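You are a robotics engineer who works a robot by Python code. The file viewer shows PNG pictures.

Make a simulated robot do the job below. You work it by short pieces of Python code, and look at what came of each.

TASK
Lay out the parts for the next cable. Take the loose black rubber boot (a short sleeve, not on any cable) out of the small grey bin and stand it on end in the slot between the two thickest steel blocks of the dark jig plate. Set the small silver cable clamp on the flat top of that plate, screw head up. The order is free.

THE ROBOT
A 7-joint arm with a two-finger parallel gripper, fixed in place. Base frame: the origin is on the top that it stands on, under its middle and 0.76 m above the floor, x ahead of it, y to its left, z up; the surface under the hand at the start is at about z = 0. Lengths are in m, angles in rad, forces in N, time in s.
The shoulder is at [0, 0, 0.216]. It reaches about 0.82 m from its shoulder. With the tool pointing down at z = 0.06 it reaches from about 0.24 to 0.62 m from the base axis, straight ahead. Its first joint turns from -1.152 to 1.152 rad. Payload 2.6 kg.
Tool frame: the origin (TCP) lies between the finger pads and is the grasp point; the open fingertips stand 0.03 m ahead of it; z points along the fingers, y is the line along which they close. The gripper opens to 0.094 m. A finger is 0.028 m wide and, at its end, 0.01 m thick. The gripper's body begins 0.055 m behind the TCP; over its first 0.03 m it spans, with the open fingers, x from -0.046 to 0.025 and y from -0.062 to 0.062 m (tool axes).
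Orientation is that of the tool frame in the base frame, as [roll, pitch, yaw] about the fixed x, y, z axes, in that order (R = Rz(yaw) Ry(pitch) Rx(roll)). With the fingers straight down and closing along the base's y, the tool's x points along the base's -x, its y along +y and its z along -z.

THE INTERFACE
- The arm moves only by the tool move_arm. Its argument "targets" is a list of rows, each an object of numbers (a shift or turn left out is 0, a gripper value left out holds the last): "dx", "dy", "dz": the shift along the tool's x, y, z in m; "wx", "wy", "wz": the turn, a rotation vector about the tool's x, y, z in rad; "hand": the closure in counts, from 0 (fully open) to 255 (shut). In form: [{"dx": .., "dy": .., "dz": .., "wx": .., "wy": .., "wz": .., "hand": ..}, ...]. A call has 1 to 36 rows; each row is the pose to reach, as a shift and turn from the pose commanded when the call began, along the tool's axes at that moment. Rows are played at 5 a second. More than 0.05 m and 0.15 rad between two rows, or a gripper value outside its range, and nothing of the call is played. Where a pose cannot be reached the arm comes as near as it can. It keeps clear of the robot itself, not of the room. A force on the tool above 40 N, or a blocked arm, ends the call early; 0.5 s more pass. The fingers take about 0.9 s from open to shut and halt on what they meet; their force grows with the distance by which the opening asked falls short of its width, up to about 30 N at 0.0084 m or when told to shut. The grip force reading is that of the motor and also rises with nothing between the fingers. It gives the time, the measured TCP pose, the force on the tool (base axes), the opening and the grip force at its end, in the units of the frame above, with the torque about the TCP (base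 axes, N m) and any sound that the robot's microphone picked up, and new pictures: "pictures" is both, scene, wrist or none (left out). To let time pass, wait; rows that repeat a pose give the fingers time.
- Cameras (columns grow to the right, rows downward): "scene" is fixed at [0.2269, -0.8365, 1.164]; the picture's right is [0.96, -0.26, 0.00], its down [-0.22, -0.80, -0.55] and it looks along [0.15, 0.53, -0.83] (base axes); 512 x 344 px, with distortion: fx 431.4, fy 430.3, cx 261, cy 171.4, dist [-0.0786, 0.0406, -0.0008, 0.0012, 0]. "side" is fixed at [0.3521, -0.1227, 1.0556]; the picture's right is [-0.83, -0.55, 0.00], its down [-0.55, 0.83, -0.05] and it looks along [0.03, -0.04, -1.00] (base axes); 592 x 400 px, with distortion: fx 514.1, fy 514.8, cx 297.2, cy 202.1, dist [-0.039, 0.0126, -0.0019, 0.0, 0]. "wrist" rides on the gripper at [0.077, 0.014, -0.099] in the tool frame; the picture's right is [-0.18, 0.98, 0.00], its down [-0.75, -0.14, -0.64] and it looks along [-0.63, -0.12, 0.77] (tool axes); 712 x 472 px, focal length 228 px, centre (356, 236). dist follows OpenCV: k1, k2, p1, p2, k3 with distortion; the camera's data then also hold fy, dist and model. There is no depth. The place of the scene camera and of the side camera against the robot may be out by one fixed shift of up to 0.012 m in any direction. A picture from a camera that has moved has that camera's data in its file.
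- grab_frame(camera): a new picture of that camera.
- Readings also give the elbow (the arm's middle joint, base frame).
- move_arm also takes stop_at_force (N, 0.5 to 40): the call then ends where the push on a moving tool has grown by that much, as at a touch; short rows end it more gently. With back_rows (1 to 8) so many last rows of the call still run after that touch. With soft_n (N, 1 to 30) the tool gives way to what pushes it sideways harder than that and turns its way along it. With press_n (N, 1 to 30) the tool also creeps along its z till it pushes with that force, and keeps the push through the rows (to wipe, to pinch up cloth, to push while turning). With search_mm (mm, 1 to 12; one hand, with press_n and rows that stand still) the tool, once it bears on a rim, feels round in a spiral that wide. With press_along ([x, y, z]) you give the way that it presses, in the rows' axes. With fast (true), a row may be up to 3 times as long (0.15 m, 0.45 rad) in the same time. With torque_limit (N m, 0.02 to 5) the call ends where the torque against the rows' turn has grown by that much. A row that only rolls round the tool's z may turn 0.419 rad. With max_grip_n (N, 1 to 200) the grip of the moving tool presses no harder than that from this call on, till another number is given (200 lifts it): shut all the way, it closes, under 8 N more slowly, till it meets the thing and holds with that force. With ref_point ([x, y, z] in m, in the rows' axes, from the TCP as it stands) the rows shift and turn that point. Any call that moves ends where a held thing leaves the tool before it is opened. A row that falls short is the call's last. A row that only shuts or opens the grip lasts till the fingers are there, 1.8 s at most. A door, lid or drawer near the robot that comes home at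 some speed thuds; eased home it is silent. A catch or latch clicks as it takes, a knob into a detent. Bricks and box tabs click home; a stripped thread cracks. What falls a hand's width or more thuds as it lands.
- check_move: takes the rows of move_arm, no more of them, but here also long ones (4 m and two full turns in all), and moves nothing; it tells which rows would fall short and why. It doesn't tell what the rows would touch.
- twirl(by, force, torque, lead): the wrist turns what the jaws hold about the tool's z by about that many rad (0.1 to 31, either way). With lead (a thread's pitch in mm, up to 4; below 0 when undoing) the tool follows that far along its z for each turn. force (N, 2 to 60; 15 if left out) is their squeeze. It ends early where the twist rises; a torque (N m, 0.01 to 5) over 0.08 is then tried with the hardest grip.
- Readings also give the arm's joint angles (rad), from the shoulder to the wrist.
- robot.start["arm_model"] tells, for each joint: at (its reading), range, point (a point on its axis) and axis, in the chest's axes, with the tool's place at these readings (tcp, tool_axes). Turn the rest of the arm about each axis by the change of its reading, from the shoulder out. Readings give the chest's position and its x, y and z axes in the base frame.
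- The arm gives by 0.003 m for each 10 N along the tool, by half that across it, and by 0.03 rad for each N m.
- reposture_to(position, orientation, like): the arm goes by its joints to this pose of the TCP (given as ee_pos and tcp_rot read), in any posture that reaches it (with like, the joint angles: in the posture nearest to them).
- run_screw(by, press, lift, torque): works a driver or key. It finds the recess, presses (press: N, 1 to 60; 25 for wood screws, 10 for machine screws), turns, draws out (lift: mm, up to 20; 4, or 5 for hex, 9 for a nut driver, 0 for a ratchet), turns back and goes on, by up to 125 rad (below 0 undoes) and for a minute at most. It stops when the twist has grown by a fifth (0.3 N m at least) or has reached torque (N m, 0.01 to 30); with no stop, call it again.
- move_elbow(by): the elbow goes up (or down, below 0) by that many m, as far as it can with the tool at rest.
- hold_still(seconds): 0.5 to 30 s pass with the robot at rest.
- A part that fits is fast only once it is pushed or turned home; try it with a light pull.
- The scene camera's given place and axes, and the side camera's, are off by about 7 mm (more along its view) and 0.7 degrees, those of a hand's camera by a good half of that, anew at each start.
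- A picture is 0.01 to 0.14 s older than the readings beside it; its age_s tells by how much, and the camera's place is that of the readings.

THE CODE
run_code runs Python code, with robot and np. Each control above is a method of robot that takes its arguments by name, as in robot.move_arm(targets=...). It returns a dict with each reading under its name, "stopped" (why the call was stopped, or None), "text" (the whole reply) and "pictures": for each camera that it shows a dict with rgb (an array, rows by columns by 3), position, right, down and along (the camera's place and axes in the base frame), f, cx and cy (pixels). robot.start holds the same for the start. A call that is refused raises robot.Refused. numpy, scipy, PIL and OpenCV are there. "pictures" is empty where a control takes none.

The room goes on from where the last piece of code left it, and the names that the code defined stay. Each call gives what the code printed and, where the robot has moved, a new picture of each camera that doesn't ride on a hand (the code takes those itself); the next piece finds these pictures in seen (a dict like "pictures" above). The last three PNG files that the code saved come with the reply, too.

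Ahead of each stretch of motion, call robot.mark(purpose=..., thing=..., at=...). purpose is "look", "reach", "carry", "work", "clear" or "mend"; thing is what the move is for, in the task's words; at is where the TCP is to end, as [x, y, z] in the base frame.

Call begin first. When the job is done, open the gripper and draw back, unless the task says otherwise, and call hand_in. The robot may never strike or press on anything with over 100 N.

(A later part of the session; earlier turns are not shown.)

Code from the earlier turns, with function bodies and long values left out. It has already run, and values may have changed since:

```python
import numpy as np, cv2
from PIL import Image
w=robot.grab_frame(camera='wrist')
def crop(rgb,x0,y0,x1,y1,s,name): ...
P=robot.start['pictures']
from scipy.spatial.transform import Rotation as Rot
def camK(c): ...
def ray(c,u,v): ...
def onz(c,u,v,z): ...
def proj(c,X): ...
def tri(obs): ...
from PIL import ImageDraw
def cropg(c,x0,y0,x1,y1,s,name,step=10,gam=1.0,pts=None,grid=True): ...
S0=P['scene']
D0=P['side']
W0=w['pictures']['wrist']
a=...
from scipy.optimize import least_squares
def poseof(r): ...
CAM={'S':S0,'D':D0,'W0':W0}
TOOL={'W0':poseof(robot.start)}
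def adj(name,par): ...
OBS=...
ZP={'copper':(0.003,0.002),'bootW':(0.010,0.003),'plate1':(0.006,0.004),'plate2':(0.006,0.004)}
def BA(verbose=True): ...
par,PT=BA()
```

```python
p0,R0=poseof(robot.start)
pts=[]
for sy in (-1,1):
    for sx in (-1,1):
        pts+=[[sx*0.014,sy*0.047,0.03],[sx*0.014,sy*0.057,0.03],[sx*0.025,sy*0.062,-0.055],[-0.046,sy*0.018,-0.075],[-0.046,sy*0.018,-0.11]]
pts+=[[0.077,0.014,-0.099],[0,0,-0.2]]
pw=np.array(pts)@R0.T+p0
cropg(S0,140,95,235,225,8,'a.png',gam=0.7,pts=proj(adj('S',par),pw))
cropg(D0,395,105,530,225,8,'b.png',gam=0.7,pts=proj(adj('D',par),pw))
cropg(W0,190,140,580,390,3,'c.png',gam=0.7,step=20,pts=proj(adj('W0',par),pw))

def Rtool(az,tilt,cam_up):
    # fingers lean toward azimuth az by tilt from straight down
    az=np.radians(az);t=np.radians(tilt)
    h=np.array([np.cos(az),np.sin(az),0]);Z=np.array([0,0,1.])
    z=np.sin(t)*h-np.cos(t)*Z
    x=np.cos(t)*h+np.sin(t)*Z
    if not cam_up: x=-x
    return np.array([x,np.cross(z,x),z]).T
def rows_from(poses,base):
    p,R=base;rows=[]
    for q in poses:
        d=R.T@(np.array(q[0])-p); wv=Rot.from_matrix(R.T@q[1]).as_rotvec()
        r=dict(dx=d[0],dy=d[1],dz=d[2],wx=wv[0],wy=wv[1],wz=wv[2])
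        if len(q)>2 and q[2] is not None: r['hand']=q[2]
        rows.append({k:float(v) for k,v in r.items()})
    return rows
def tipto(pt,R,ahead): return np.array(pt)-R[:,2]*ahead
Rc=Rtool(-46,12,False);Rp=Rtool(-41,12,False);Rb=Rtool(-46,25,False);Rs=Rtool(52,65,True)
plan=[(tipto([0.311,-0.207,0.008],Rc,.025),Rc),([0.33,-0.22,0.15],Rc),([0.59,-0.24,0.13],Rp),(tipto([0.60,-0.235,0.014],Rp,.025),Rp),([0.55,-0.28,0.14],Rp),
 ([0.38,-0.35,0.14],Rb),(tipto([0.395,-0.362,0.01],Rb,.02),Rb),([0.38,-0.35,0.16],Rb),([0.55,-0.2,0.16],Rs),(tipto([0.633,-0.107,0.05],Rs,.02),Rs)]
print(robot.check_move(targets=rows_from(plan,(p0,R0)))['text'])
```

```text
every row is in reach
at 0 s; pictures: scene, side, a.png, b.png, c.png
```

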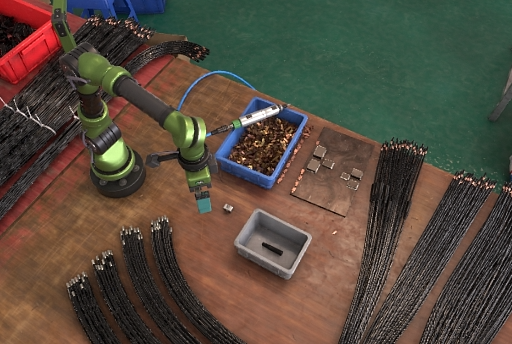

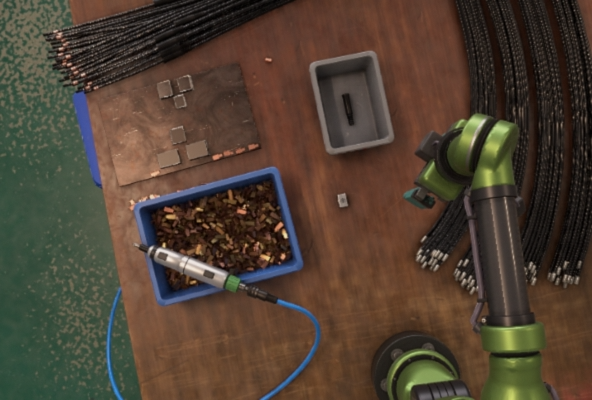

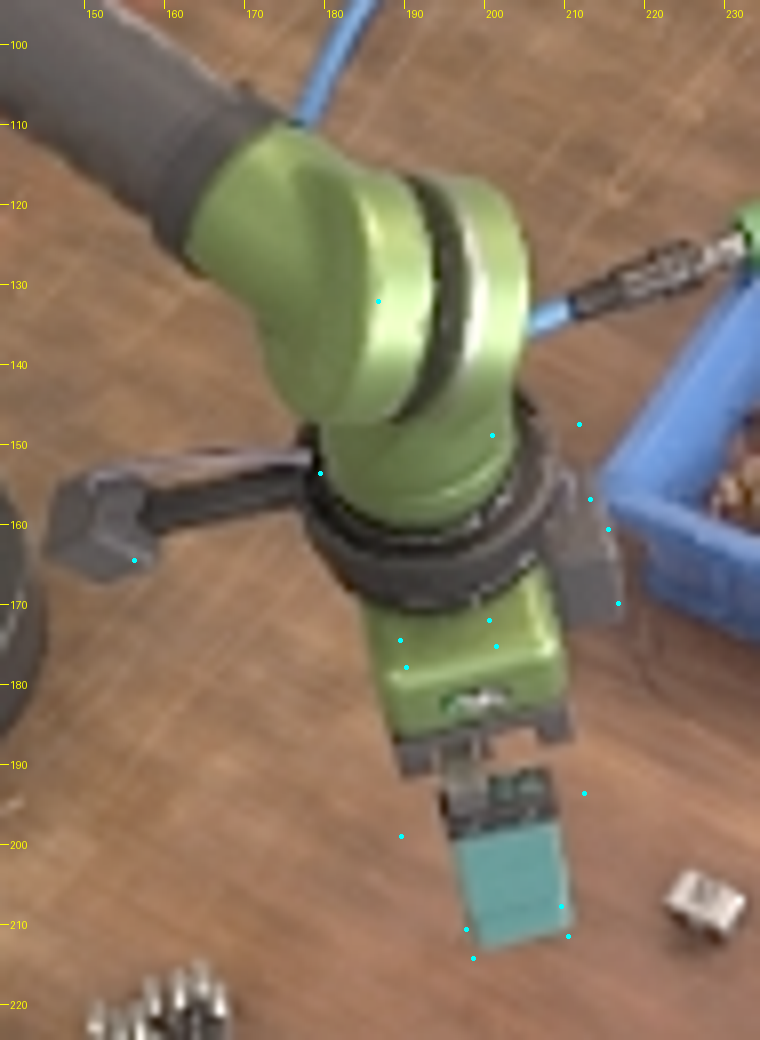

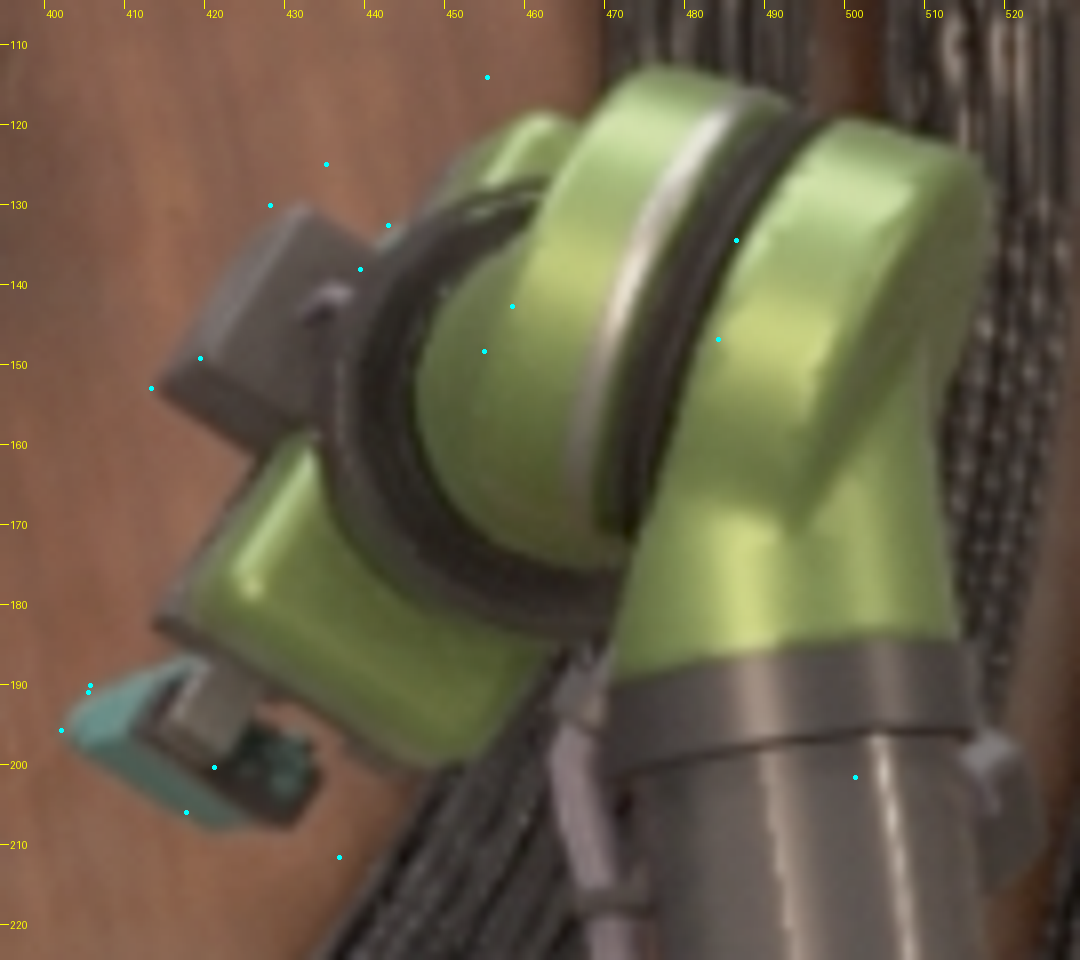

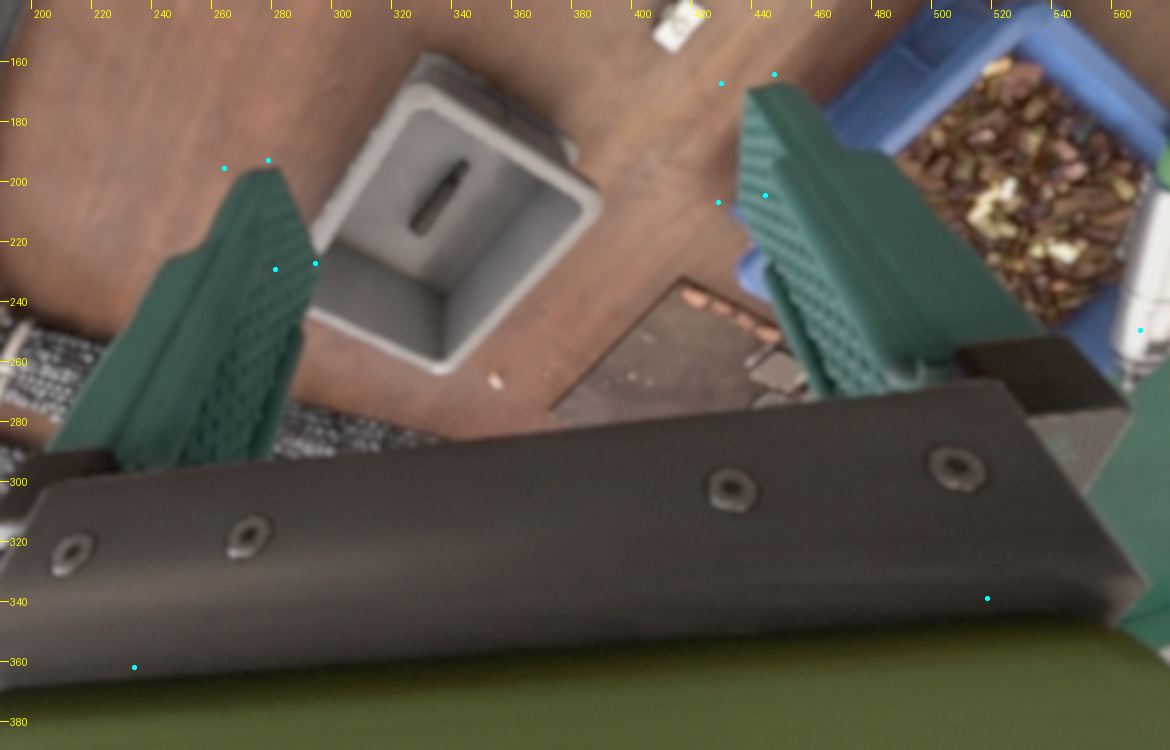

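```python
from scipy.spatial.transform import Slerp
from scipy.interpolate import CubicSpline, PchipInterpolator
STATE={'last':robot.start}
def cur(): return poseof(STATE['last'])
def bez(P,s):
    P=[np.array(p,float) for p in P]
    while len(P)>1: P=[(1-s)*a+s*b for a,b in zip(P[:-1],P[1:])]
    return P[0]
def ease(t): return t*t*(3-2*t)
def path(ctrl,R1,n,h0=None,h1=None,r0=0.,r1=1.,base=None):
    p,R=base or cur()
    sl=Slerp([0,1],Rot.from_matrix([R,R1])); out=[]
    for i in range(1,n+1):
        t=i/n; s=ease(t)
        rr=ease(np.clip((t-r0)/(r1-r0),0,1))
        h=None if h1 is None else (h1 if h0 is None else h0+(h1-h0)*rr)
        out.append((bez([p]+list(ctrl),s),sl(rr).as_matrix(),h))
    return out
def steps(poses,base=None):
    p,R=base or cur(); m=[0,0]
    for q in poses:
        m=[max(m[0],np.linalg.norm(q[0]-p)),max(m[1],Rot.from_matrix(R.T@q[1]).magnitude())];p,R=q[0],q[1]
    return np.round(m,3)
def go(poses,**kw):
    r=robot.move_arm(targets=rows_from(poses,cur()),**kw); STATE['last']=r
    print(r['text']); return r
def snap(name):
    c=robot.grab_frame(camera='wrist')['pictures']['wrist']; CAM[name]=c; TOOL[name]=cur(); return c
Rc=Rtool(-46,12,False)
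g=tipto([0.311,-0.207,0.008],Rc,.025)
pre=g-Rc[:,2]*0.07
ps=path([pre-Rc[:,2]*0.08,pre],Rc,11,0,130)
print(steps(ps),pre)
robot.mark(purpose='reach',thing='small silver cable clamp',at=[float(v) for v in g])
r=go(ps)
W1=snap('W1')
cropg(W1,0,0,712,472,2,'a.png',step=50)
```

```text
[0.036 0.113] [ 0.2973 -0.1928  0.1009]
t: 3.0
ee_pos: [0.2974, -0.1924, 0.102]
tcp_rot: [-3.141, 0.205, 2.339]
force: [-0.9, 0.3, -0.8]
torque: [-0.01, -0.01, -0.02]
grip_width: 0.0501
grip_force: 0.1
joint angles: [0.564, 0.211, 0.021, 2.217, -0.272, 0.599, 0.204]
elbow: [0.0805, -0.0473, 0.5153]
joints allow a turn about the tool's z of: [5.061, -3.316]
chest position: [0.0004, -0.0003, 0.2167]
chest axes: [[1.0, 0.0, 0.0], [0.0, 1.0, 0.0], [0.0, 0.0, 1.0]]
at 3 s; pictures: scene, side, a.png
```

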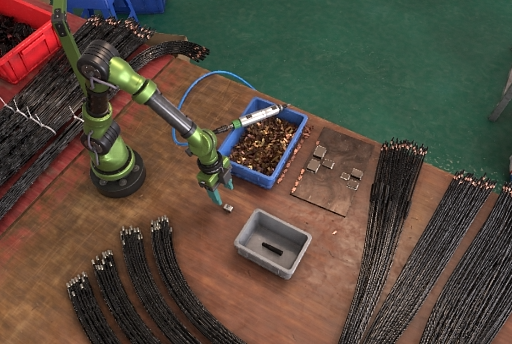

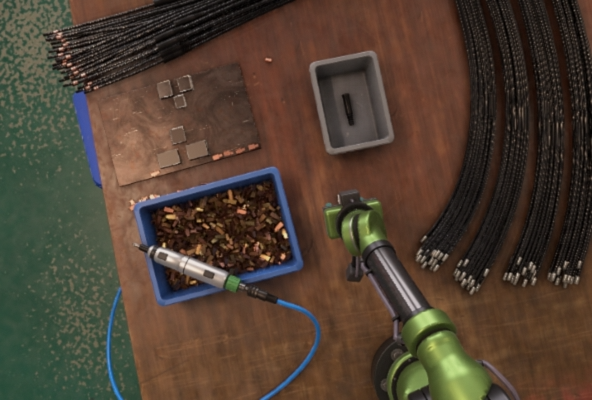

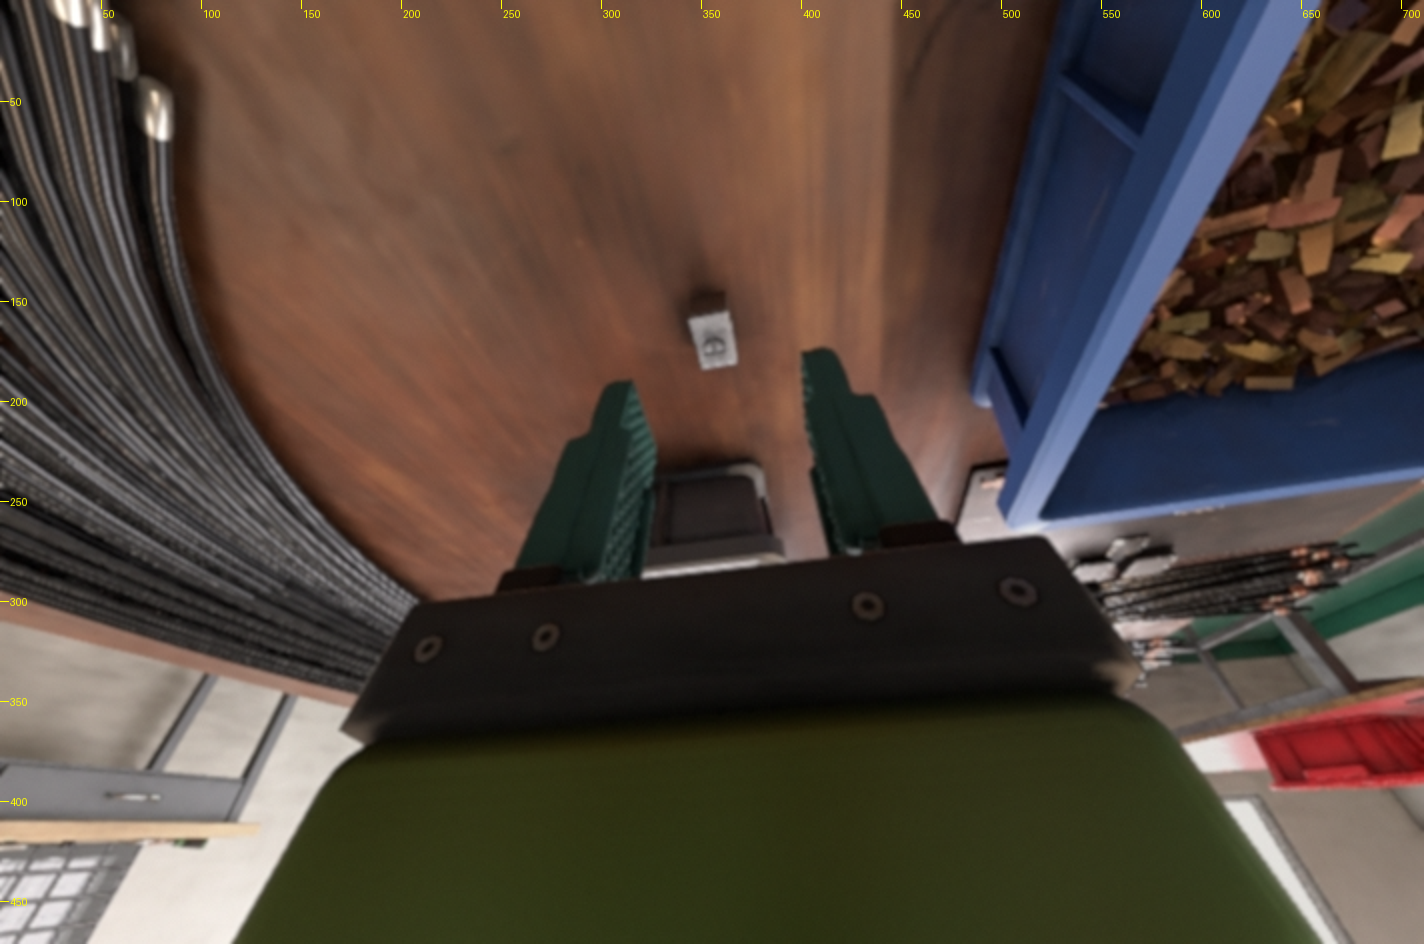

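```python
cropg(W1,330,135,385,195,16,'a.png',step=5,gam=0.8,pts=proj(adj('W1',par),[PT['cl%d'%i] for i in (1,2,3,4)]))
cropg(W1,285,160,445,260,8,'b.png',step=10,gam=0.6)
cropg(W1,470,215,610,305,9,'c.png',step=10,gam=0.8)
print(onz(adj('W1',par),356,170,0.017))
```

```text
[ 0.3143 -0.2082  0.017 ]
at 3 s; pictures: a.png, b.png, c.png
```

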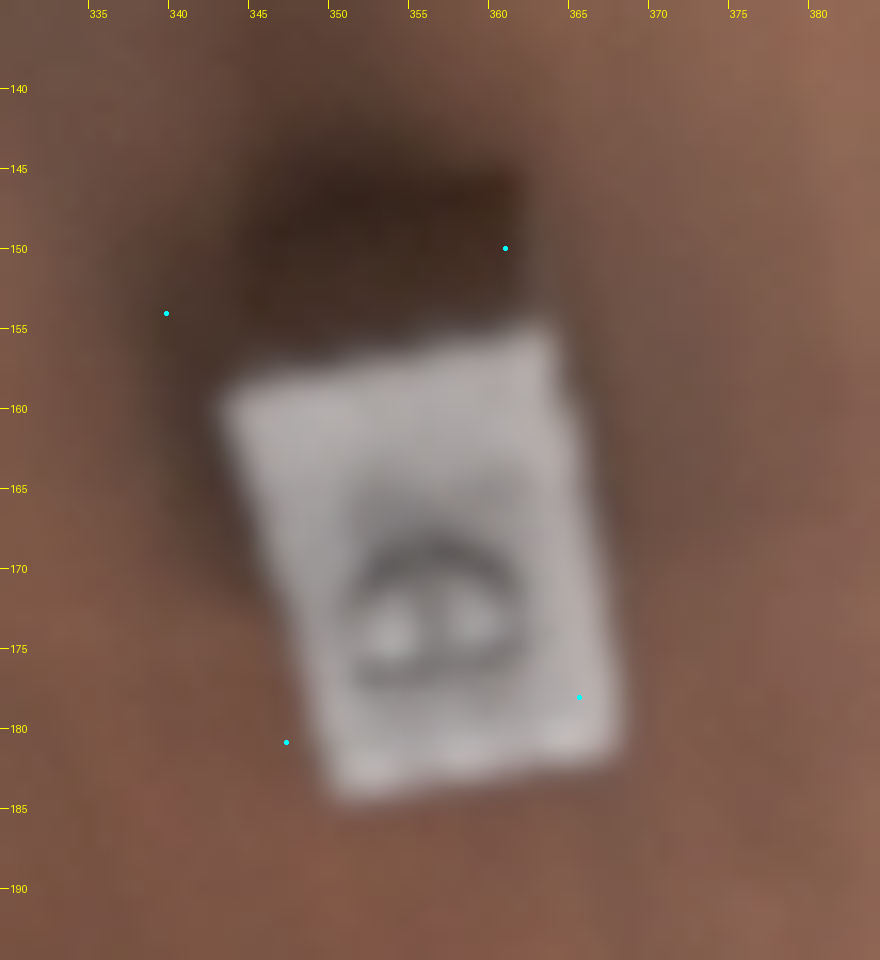

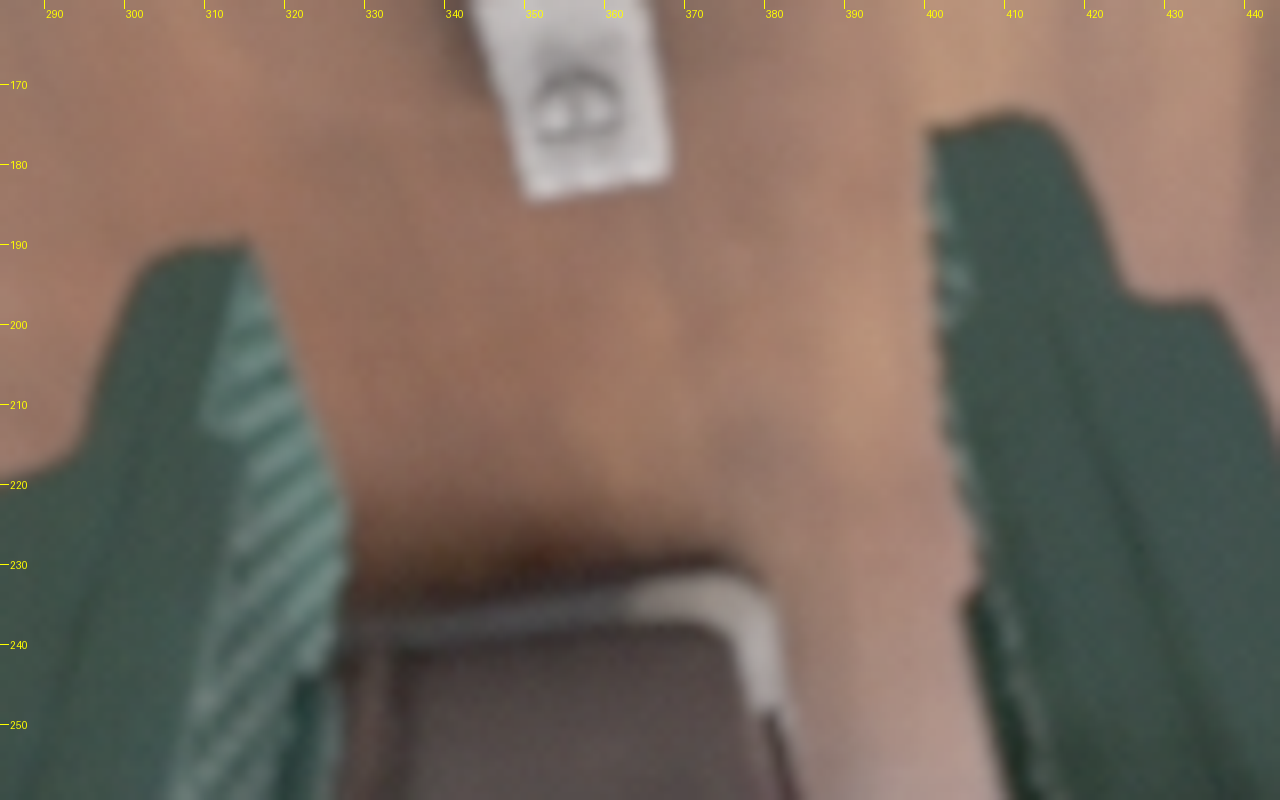

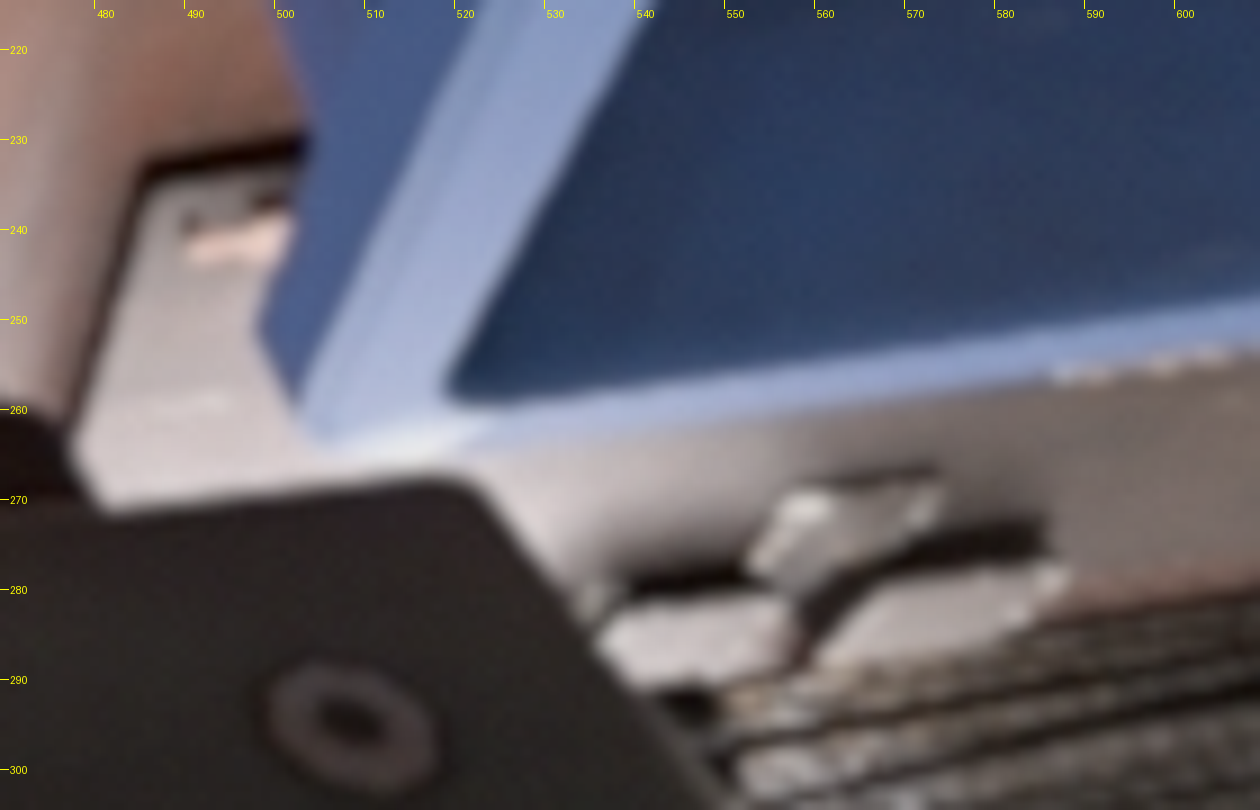

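```python
OBS['cl1']['W1']=(368.5,182);OBS['cl2']['W1']=(350.2,185);OBS['cl3']['W1']=(343,159);OBS['cl4']['W1']=(364,154.8)
OBS['plate1']['W1']=(485.7,235)
TF=[('W1',(0.013,-0.025,0.03),(315.5,189.5)),('W1',(0.013,0.025,0.03),(400,175.5)),('W0',(0.013,-0.047,0.03),(282,195)),('W0',(0.013,0.047,0.03),(438.5,169.5)),
    ('S@W0',(0.013,-0.055,0.03),(199.3,213.2)),('S@W0',(-0.013,-0.055,0.03),(211,210.5))]
def BA(verbose=True):
    names=list(OBS); wn=[n for n in CAM if n[0]=='W']
    X0=np.array([tri([(CAM[c],*uv) for c,uv in OBS[n].items()])[0] for n in names])
    keys=['S','D','W','T']+wn
    def unpack(x):
        par={k:x[6*i:6*i+6] for i,k in enumerate(keys)}
        return par,x[6*len(keys):].reshape(-1,3)
    def res(x,det=False):
        par,X=unpack(x); r=[];info=[];C={cn:adj(cn,par) for cn in CAM}
        for cn in CAM:
            c=C[cn]; idx=[i for i,n in enumerate(names) if cn in OBS[n]]
            if not idx: continue
            e=proj(c,X[idx])-np.array([OBS[names[i]][cn] for i in idx])
            r+=list(e.ravel()/(0.7 if cn[0]=='W' else 0.5))
            info+=[(cn,names[i],np.round(ee,1)) for i,ee in zip(idx,e) if np.linalg.norm(ee)>1.3]
        for cn,q,uv in TF:
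            c,_,t=cn.partition('@'); t=t or c
            p,R=TOOL[t]; q=np.array(q)+(par['T'][:3]*[np.sign(q[0]),np.sign(q[1]),1])
            cc=C[c] if c[0]!='W' else adj(c,{'W':par['W']})
            e=proj(cc,p+R@q)[0]-uv; r+=list(e/1.0)
            if np.linalg.norm(e)>1.3: info.append((cn,'tool',np.round(e,1)))
        r+=list(par['T']/0.001)
        for k in 'SD': r+=list(par[k][:3]/0.008)+list(par[k][3:]/0.009)
        r+=list(par['W'][:3]/0.003)+list(par['W'][3:]/0.005)
        for k in wn: r+=list(par[k][:3]/0.0005)+list(par[k][3:]/0.002)
        for n,(z,s) in ZP.items():
            if n in names: r.append((X[names.index(n),2]-z)/s)
        if det: return info
        return np.array(r)
    s=least_squares(res,np.r_[np.zeros(6*len(keys)),X0.ravel()],loss='soft_l1',f_scale=2,x_scale=0.01)
    par,X=unpack(s.x)
    if verbose:
        print('cost',s.cost); 
        for k in keys: print(k,par[k])
        print(res(s.x,True))
        for n,x in zip(names,X): print(n,x)
    return par,dict(zip(names,X))
par,PT=BA()
cl=np.array([PT['cl%d'%i] for i in (1,2,3,4)]);print(cl.mean(0))
d=(cl[0]+cl[1]-cl[2]-cl[3])/2;print(np.degrees(np.arctan2(d[1],d[0])),np.linalg.norm(d))
c=adj('W1',par);print(onz(c,362.3,145,0),onz(c,364,154.8,cl[:,2].mean()))
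p,R=cur();print(R.T@(cl.mean(0)-p))
```

```text
cost 21.220883773292574
S [-0.0053 -0.0092 -0.0006  0.0026 -0.0099 -0.0021]
D [ 0.001  -0.0026  0.0001  0.0028  0.0048 -0.0022]
W [-0.0033 -0.0017  0.0004  0.0011 -0.0018  0.0006]
T [ 0.0003  0.0012  0.      0.      0.     -0.    ]
W0 [ 0.0001  0.      0.0001  0.0009 -0.0001 -0.0007]
W1 [-0.0002  0.0001 -0.0001 -0.0007  0.0001  0.0004]
[('W1', 'tool', array([-1.4,  0.4])), ('W1', 'tool', array([-1.5, -0. ])), ('W0', 'tool', array([2.4, 0.2]))]
copper [ 0.5979 -0.372   0.0035]
cl1 [ 0.3265 -0.2146  0.0169]
cl2 [ 0.3147 -0.2264  0.0163]
cl3 [ 0.2955 -0.2072  0.0159]
cl4 [ 0.3082 -0.1952  0.0153]
bootW [ 0.4242 -0.3973  0.0125]
bootN [ 0.3794 -0.3508  0.0089]
rim1 [ 0.5028 -0.3941  0.0761]
rim3 [ 0.3006 -0.356   0.0722]
rim4 [ 0.3868 -0.2733  0.0721]
rim2 [ 0.4171 -0.4762  0.0718]
plate1 [ 0.5115 -0.2097  0.0046]
plate2 [ 0.6456 -0.3316  0.0074]
A1 [ 0.6785 -0.0823  0.0181]
A2 [ 0.6501 -0.115   0.0194]
A3 [ 0.629  -0.0947  0.0181]
A4 [ 0.6576 -0.0638  0.0194]
B1 [ 0.6392 -0.1294  0.019 ]
B2 [ 0.6114 -0.1604  0.0221]
B3 [ 0.5909 -0.1392  0.0172]
B4 [ 0.6173 -0.1102  0.0174]
[ 0.3112 -0.2109  0.0161]
-45.80958249591496 0.02691587695511782
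[ 0.3079 -0.1957  0.    ] [ 0.3079 -0.1948  0.0161]
[-0.0049 -0.0028  0.0888]
at 3 s; pictures: none, as the robot has not moved
```

```python
g=tipto([0.3110,-0.2110,0.011],Rc,.025)
ps=path([g-Rc[:,2]*0.035,g],Rc,6,130,160)
ps.append((g,Rc,255))
print(steps(ps))
robot.mark(purpose='reach',thing='small silver cable clamp',at=[float(v) for v in g])
r=go(ps,max_grip_n=20)
W2=snap('W2')
cropg(W2,250,110,470,290,5,'a.png',step=20,gam=0.8)
```

```text
[0.017 0.001]
t: 4.6
ee_pos: [0.3088, -0.2079, 0.0509]
tcp_rot: [3.118, 0.208, 2.334]
force: [-1.1, 0.9, 0.4]
torque: [0.01, 0.01, -0.02]
grip_width: 0.0292
grip_force: 0.1
joint angles: [0.607, 0.382, 0.033, 2.192, -0.211, 0.421, 0.216]
elbow: [0.1188, -0.0797, 0.4931]
joints allow a turn about the tool's z of: [4.189, -3.665]
chest position: [0.0004, -0.0003, 0.2167]
chest axes: [[1.0, 0.0, 0.0], [0.0, 1.0, 0.0], [0.0, 0.0, 1.0]]
stops so far: 1, the hardest at 44 N
stopped in row 7: the force on the tool passed its limit at 44 N (the readings are from after the stop); the commanded pose is now the measured one
at 5 s; hardest force stop 44 N; pictures: scene, side, a.png
```

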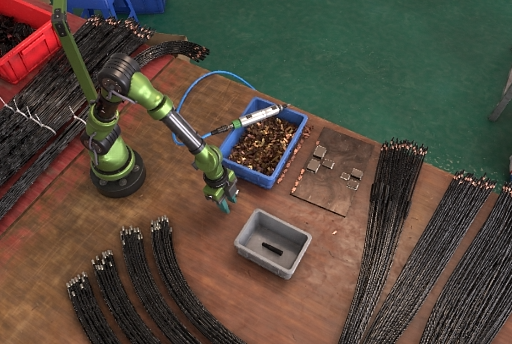

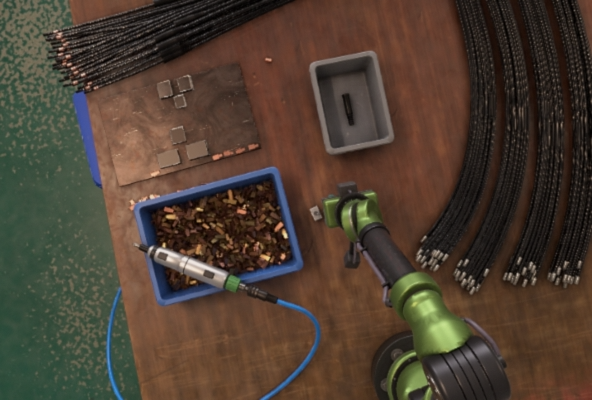

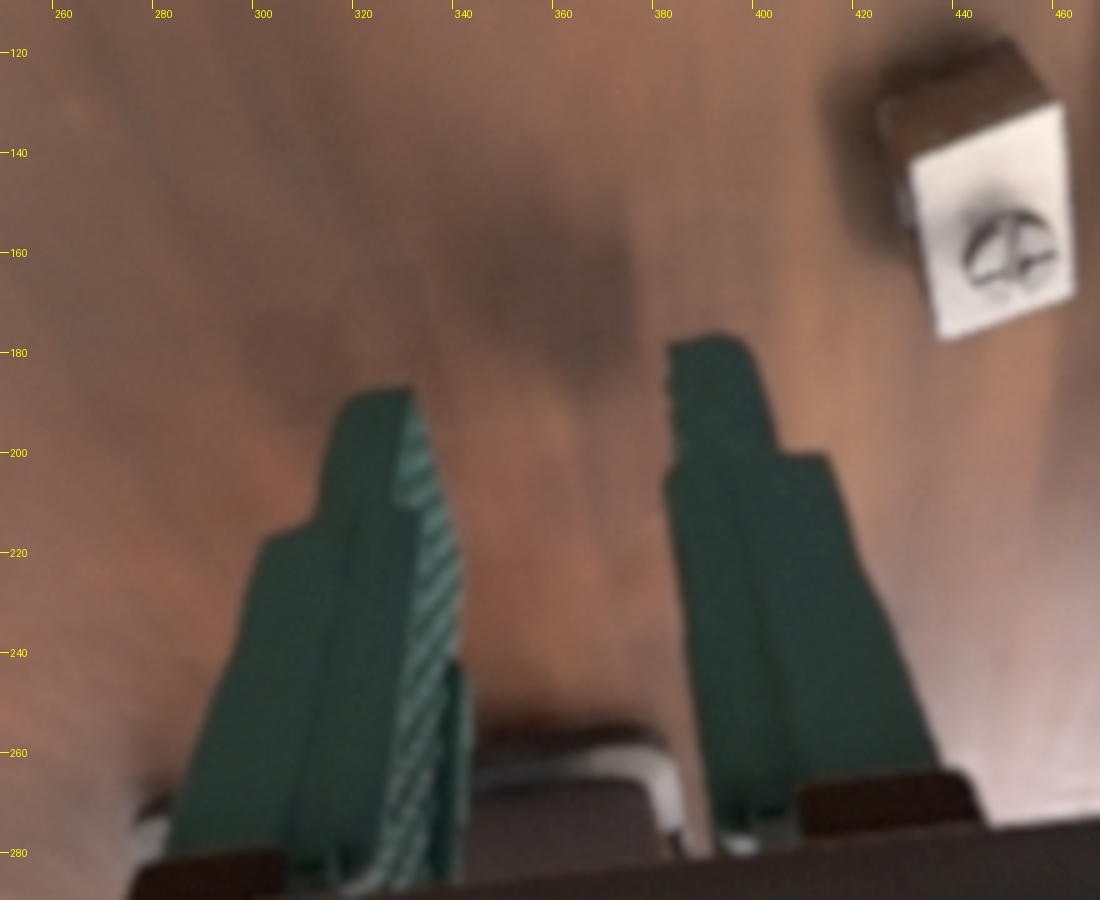

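```python
S2=seen['scene'];D2=seen['side']
def withpose(c,name):
    d=adj(name,par); d['rgb']=c['rgb']; return d
S2=withpose(S2,'S');D2=withpose(D2,'D')
c2=adj('W2',par)
cropg(S2,190,150,290,230,12,'a.png',gam=0.7,pts=proj(S2,cl))
cropg(D2,265,155,400,285,8,'b.png',gam=0.7,pts=proj(D2,cl))
cropg(W2,0,0,712,472,2,'c.png',step=50,gam=0.8,pts=proj(c2,cl))
new=np.array([onz(c2,*uv,0.016) for uv in [(464.7,168.6),(437.6,177.8),(431.6,141.6),(462,129.6)]]);print(new,new.mean(0))
print(onz(c2,451,116.5,0),onz(c2,425,129.5,0))
```

```text
[[ 0.3578 -0.1596  0.016 ]
 [ 0.3486 -0.1732  0.016 ]
 [ 0.3264 -0.1585  0.016 ]
 [ 0.3351 -0.1451  0.016 ]] [ 0.342  -0.1591  0.016 ]
[ 0.3348 -0.1457  0.    ] [ 0.3276 -0.1591  0.    ]
at 5 s; pictures: a.png, b.png, c.png
```

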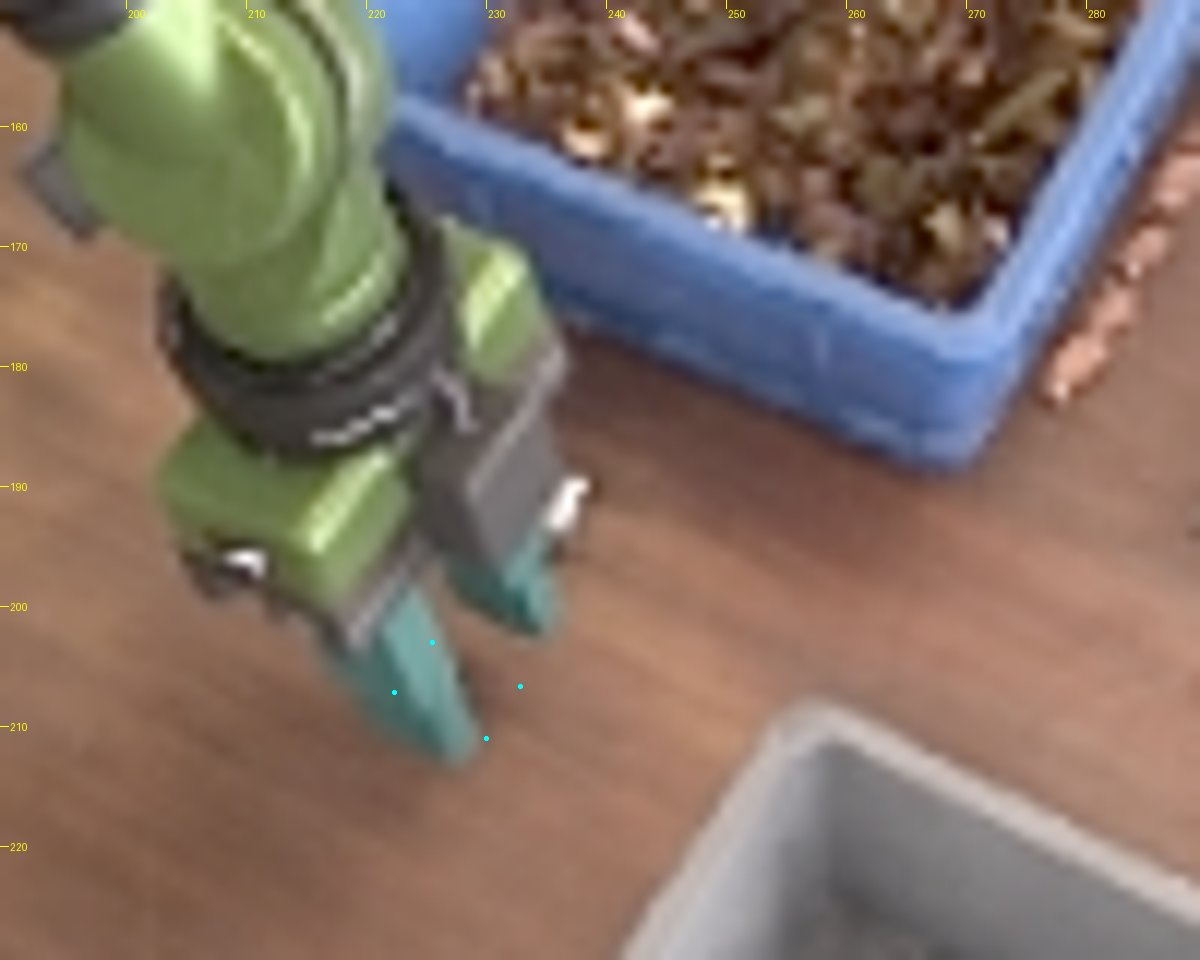

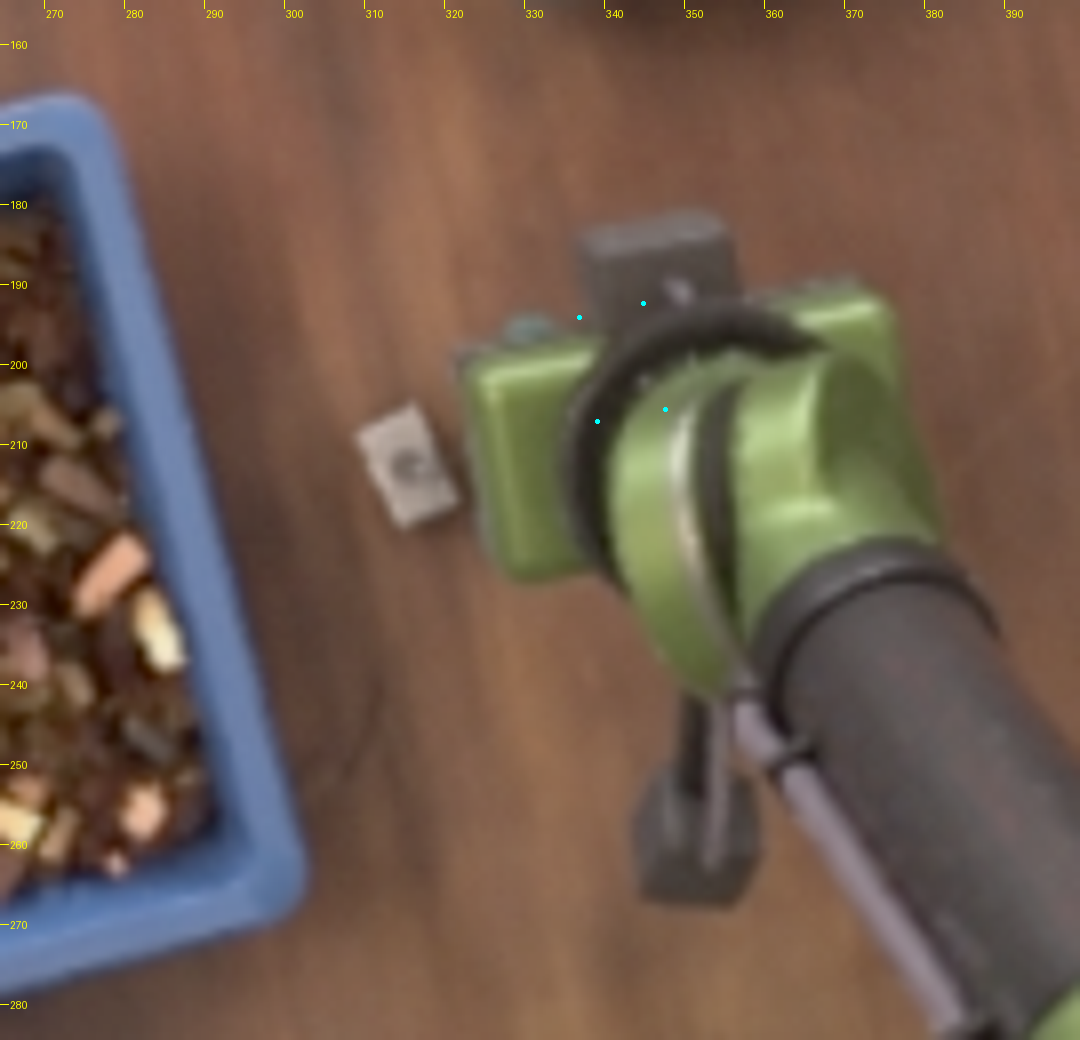

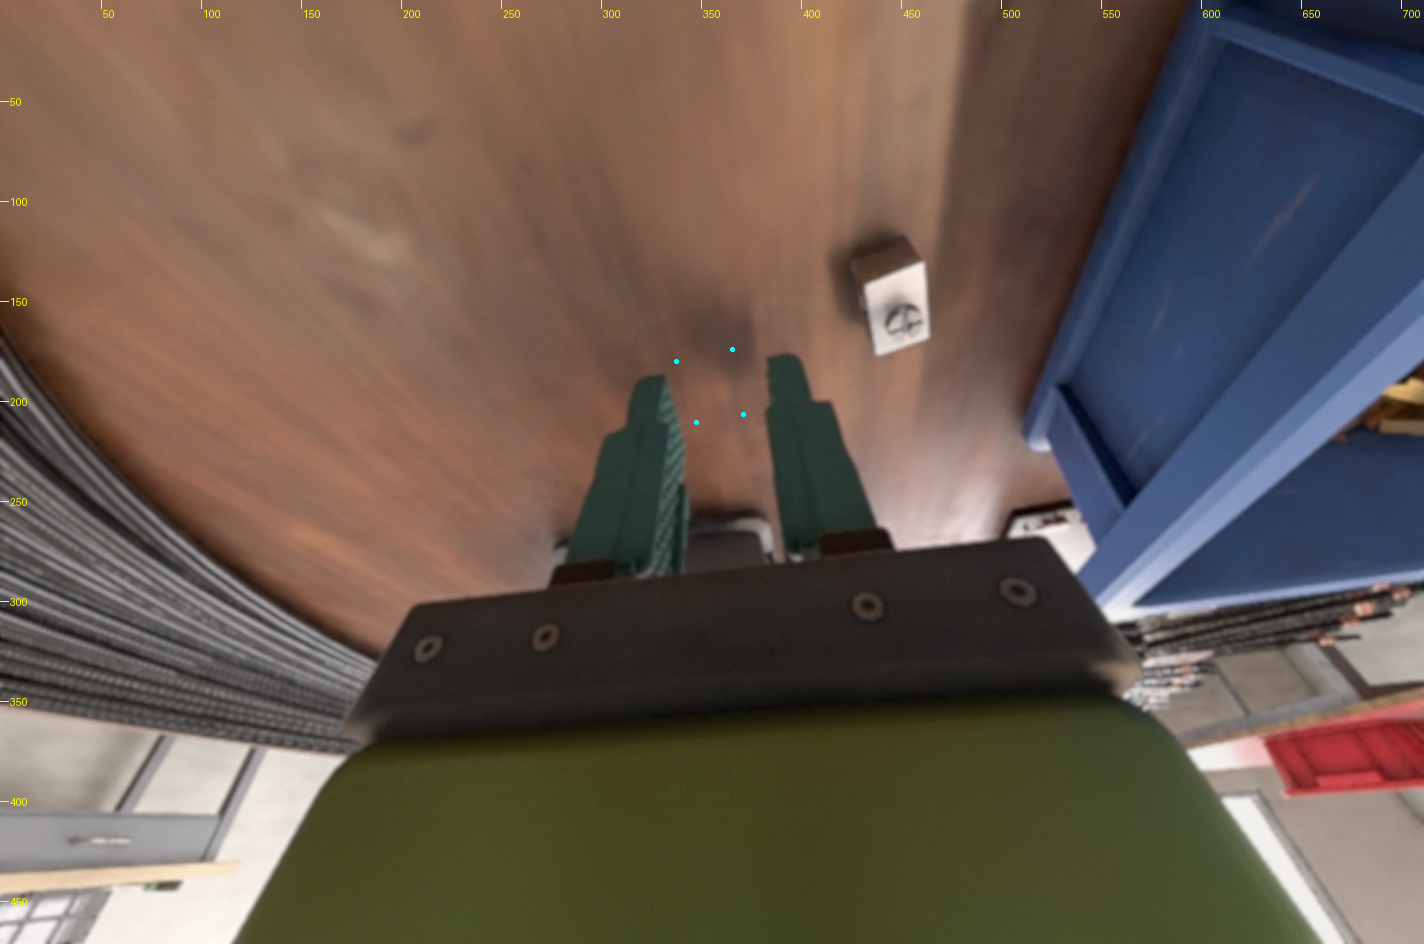

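```python
cropg(S0,205,90,320,195,10,'a.png',gam=0.8)
cropg(D0,125,155,315,315,6,'b.png',gam=0.8)
cropg(W0,425,125,640,275,6,'c.png',gam=0.8)
```

```text
at 5 s; pictures: a.png, b.png, c.png
```

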